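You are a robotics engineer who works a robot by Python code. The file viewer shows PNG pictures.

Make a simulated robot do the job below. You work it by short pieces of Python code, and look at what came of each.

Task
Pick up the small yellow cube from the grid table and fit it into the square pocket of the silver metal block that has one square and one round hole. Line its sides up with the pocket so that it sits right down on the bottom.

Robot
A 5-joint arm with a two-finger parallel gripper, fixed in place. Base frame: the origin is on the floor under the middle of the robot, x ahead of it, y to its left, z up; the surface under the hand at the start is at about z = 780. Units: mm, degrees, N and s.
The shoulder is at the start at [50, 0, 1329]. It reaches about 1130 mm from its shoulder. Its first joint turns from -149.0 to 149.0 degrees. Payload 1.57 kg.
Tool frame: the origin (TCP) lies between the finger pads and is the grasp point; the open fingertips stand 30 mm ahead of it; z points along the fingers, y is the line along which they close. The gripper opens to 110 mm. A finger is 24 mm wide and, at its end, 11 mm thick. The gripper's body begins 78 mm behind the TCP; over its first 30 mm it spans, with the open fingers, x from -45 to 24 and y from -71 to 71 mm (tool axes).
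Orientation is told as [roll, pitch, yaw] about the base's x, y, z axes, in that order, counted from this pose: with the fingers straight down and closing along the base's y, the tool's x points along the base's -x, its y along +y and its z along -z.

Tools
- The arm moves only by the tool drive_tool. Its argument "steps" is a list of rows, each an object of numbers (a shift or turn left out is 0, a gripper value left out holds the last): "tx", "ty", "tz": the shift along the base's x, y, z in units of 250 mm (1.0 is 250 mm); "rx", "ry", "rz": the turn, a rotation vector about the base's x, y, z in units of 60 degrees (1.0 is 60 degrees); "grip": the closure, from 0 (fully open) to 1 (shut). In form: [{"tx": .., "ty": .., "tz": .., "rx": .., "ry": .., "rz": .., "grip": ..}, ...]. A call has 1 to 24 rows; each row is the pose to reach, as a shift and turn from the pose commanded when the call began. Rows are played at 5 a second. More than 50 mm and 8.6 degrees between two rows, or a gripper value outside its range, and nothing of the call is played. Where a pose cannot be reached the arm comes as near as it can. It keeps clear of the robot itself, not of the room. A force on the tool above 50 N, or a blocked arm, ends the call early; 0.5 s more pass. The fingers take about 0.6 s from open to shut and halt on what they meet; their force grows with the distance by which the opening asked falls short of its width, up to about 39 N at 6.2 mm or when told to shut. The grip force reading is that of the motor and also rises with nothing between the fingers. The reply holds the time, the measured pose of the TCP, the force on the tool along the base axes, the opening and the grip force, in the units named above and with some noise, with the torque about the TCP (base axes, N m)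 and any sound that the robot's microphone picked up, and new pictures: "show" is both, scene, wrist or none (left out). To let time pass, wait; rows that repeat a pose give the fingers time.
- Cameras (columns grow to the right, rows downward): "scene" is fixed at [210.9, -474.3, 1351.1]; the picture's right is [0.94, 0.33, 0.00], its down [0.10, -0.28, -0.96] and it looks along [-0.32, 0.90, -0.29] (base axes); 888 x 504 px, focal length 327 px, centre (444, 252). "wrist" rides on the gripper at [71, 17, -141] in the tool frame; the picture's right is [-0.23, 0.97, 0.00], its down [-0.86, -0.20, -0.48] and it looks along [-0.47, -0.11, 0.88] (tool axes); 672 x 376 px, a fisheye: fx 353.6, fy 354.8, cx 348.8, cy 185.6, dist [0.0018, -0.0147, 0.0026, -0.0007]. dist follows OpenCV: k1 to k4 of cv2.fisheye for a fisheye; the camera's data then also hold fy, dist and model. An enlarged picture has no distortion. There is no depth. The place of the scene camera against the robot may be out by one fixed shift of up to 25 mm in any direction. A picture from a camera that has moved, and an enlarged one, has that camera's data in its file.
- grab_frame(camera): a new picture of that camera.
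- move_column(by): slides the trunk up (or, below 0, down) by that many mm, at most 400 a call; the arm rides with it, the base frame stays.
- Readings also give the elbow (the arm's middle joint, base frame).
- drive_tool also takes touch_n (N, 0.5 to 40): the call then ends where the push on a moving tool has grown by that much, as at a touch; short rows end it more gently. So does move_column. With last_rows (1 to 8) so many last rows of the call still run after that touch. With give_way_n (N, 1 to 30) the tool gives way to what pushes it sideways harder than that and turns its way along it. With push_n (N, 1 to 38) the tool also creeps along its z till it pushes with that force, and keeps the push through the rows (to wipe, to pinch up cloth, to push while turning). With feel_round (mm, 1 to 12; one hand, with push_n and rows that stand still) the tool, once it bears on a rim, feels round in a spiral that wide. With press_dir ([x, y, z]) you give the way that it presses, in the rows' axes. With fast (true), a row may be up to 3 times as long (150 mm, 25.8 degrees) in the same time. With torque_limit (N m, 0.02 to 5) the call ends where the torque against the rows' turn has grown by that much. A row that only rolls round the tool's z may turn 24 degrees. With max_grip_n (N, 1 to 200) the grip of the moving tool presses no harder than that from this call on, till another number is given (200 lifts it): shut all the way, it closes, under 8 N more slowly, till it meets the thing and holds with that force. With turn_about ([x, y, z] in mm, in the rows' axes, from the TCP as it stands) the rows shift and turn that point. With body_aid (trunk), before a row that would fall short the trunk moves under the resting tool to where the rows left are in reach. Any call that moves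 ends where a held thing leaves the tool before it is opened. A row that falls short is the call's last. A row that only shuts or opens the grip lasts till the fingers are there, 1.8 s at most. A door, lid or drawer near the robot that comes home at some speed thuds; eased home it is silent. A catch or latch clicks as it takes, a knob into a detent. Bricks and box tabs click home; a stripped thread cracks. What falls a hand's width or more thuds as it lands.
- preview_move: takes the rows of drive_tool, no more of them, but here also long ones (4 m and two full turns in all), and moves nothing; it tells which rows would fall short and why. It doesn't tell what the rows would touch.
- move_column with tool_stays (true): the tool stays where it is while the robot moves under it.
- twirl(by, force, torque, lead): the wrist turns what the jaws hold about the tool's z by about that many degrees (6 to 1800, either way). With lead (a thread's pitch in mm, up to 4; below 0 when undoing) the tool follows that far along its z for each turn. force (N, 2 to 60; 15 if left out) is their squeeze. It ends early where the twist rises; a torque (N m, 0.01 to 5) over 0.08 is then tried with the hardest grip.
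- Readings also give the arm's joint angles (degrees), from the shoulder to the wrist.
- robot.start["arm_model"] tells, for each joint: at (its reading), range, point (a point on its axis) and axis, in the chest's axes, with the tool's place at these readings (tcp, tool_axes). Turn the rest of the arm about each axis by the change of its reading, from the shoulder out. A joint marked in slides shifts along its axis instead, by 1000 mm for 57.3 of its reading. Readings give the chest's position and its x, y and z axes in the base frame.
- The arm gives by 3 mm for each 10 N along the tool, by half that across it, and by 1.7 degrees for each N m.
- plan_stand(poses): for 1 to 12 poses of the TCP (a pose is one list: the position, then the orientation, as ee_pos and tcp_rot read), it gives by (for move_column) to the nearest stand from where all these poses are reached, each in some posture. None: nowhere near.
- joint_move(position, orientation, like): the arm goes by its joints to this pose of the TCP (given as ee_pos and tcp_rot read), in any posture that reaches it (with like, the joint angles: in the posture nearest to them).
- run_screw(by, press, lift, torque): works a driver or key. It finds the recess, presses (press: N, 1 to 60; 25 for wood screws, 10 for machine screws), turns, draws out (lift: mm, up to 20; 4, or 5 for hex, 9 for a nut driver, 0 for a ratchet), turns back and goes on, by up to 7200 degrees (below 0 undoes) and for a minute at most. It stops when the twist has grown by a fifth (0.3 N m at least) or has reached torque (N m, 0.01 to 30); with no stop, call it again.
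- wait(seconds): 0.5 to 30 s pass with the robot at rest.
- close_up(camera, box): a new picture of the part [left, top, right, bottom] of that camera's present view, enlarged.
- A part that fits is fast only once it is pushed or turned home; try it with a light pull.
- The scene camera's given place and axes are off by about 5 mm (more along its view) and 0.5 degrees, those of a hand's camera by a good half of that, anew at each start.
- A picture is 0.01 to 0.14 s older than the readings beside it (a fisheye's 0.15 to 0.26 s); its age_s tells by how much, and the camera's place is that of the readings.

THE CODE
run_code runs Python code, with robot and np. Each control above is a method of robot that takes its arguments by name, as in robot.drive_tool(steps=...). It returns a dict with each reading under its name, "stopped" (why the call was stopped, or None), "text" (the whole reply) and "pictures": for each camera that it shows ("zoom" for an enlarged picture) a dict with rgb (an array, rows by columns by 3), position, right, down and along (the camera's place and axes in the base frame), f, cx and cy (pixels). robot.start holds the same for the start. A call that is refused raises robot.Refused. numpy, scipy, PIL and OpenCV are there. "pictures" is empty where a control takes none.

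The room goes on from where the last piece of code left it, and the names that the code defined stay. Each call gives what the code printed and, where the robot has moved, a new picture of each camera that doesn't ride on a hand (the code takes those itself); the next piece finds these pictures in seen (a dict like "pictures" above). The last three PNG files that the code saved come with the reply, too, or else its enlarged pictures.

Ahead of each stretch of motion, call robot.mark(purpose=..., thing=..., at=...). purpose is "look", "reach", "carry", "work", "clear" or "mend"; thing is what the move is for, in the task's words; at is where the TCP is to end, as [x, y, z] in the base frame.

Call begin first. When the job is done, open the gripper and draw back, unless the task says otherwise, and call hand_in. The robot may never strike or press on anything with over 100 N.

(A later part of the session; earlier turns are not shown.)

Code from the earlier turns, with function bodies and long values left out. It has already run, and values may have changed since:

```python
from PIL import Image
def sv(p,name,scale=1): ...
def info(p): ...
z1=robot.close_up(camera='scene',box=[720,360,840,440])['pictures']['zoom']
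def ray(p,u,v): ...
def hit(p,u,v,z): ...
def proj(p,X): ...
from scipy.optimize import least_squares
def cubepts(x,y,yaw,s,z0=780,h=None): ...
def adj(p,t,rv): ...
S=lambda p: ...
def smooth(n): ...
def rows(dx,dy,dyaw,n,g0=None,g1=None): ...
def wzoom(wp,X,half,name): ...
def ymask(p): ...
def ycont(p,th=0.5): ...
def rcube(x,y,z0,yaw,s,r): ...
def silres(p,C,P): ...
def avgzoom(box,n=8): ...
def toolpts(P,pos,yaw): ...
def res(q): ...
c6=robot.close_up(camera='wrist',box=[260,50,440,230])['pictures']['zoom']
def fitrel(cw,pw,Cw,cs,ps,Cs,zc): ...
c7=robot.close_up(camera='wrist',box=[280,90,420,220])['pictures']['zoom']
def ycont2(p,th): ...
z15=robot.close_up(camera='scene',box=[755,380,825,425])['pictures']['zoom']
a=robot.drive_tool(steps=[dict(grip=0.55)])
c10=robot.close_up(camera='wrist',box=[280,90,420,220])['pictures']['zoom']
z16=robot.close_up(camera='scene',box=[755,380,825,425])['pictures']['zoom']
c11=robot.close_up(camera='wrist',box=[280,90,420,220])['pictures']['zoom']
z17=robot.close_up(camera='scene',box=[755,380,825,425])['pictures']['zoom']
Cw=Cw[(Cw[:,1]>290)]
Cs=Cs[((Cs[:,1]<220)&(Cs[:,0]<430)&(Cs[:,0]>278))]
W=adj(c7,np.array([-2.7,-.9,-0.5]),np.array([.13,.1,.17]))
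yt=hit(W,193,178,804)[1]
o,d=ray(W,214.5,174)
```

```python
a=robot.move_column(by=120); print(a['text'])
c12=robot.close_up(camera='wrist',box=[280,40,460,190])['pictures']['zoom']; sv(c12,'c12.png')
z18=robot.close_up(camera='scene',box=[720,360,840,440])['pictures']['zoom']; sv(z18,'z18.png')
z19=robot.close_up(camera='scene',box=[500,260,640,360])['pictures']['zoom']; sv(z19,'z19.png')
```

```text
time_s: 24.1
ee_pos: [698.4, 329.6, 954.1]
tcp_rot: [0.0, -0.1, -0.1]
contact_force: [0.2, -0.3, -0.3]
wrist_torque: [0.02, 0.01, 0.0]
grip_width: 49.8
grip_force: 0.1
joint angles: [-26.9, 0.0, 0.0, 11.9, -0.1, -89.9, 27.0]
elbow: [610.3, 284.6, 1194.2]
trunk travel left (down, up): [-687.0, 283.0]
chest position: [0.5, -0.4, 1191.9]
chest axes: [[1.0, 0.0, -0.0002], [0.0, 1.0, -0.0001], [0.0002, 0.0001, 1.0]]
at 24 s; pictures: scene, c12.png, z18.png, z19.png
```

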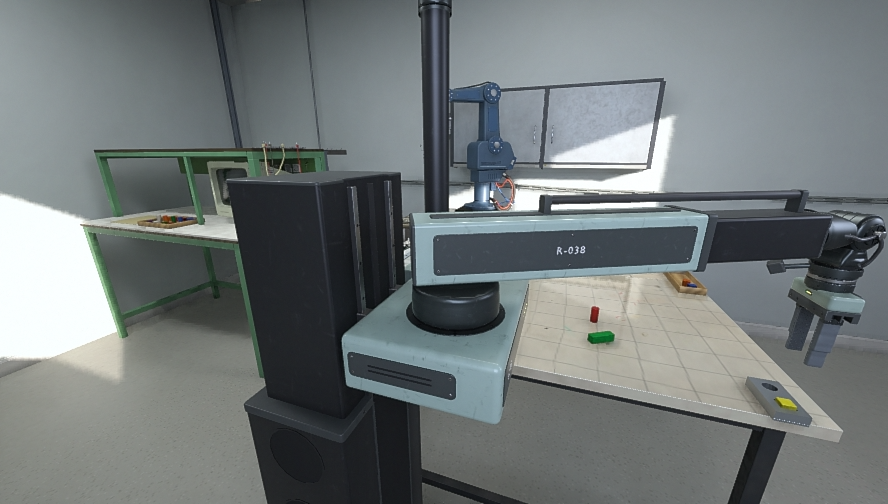

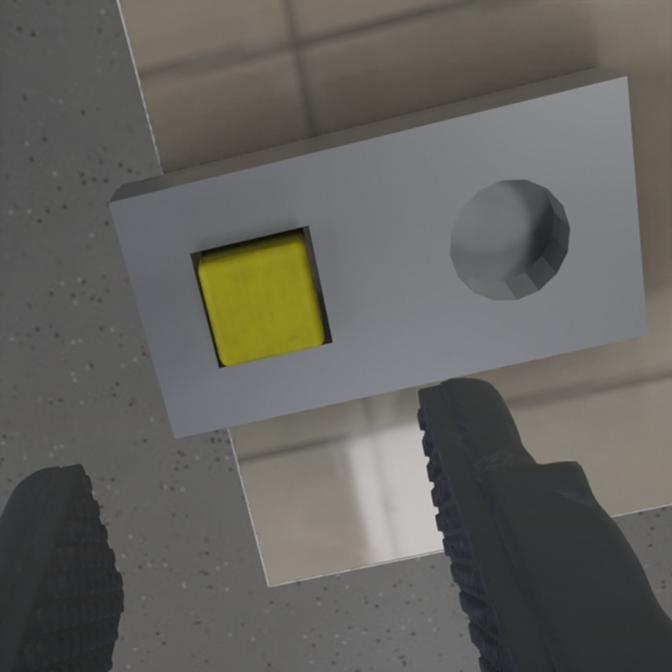

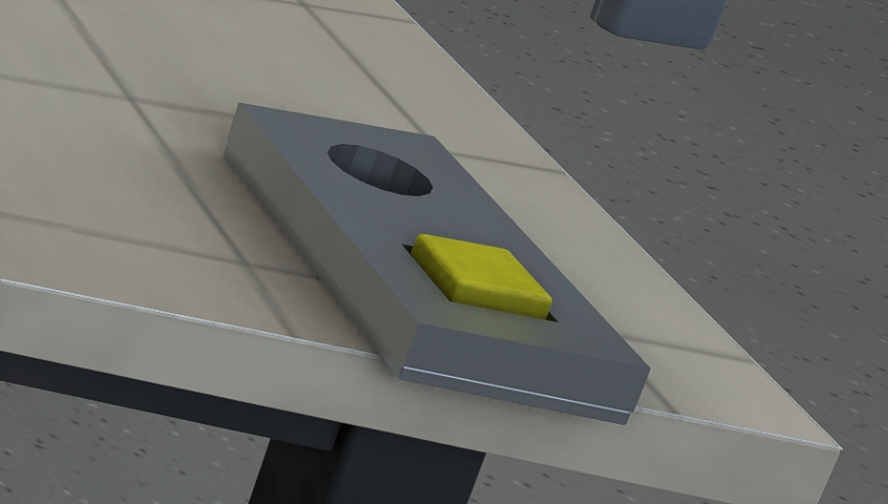

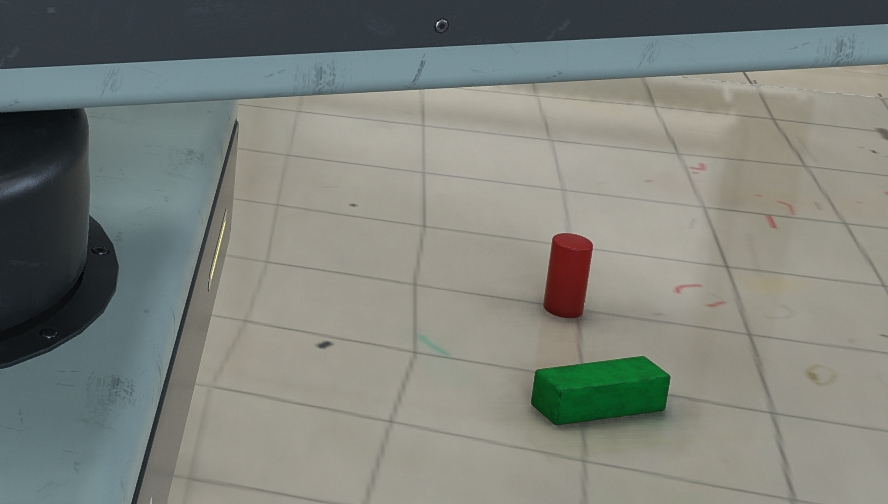

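Request:
hand_in()

```text
Handed in.
```

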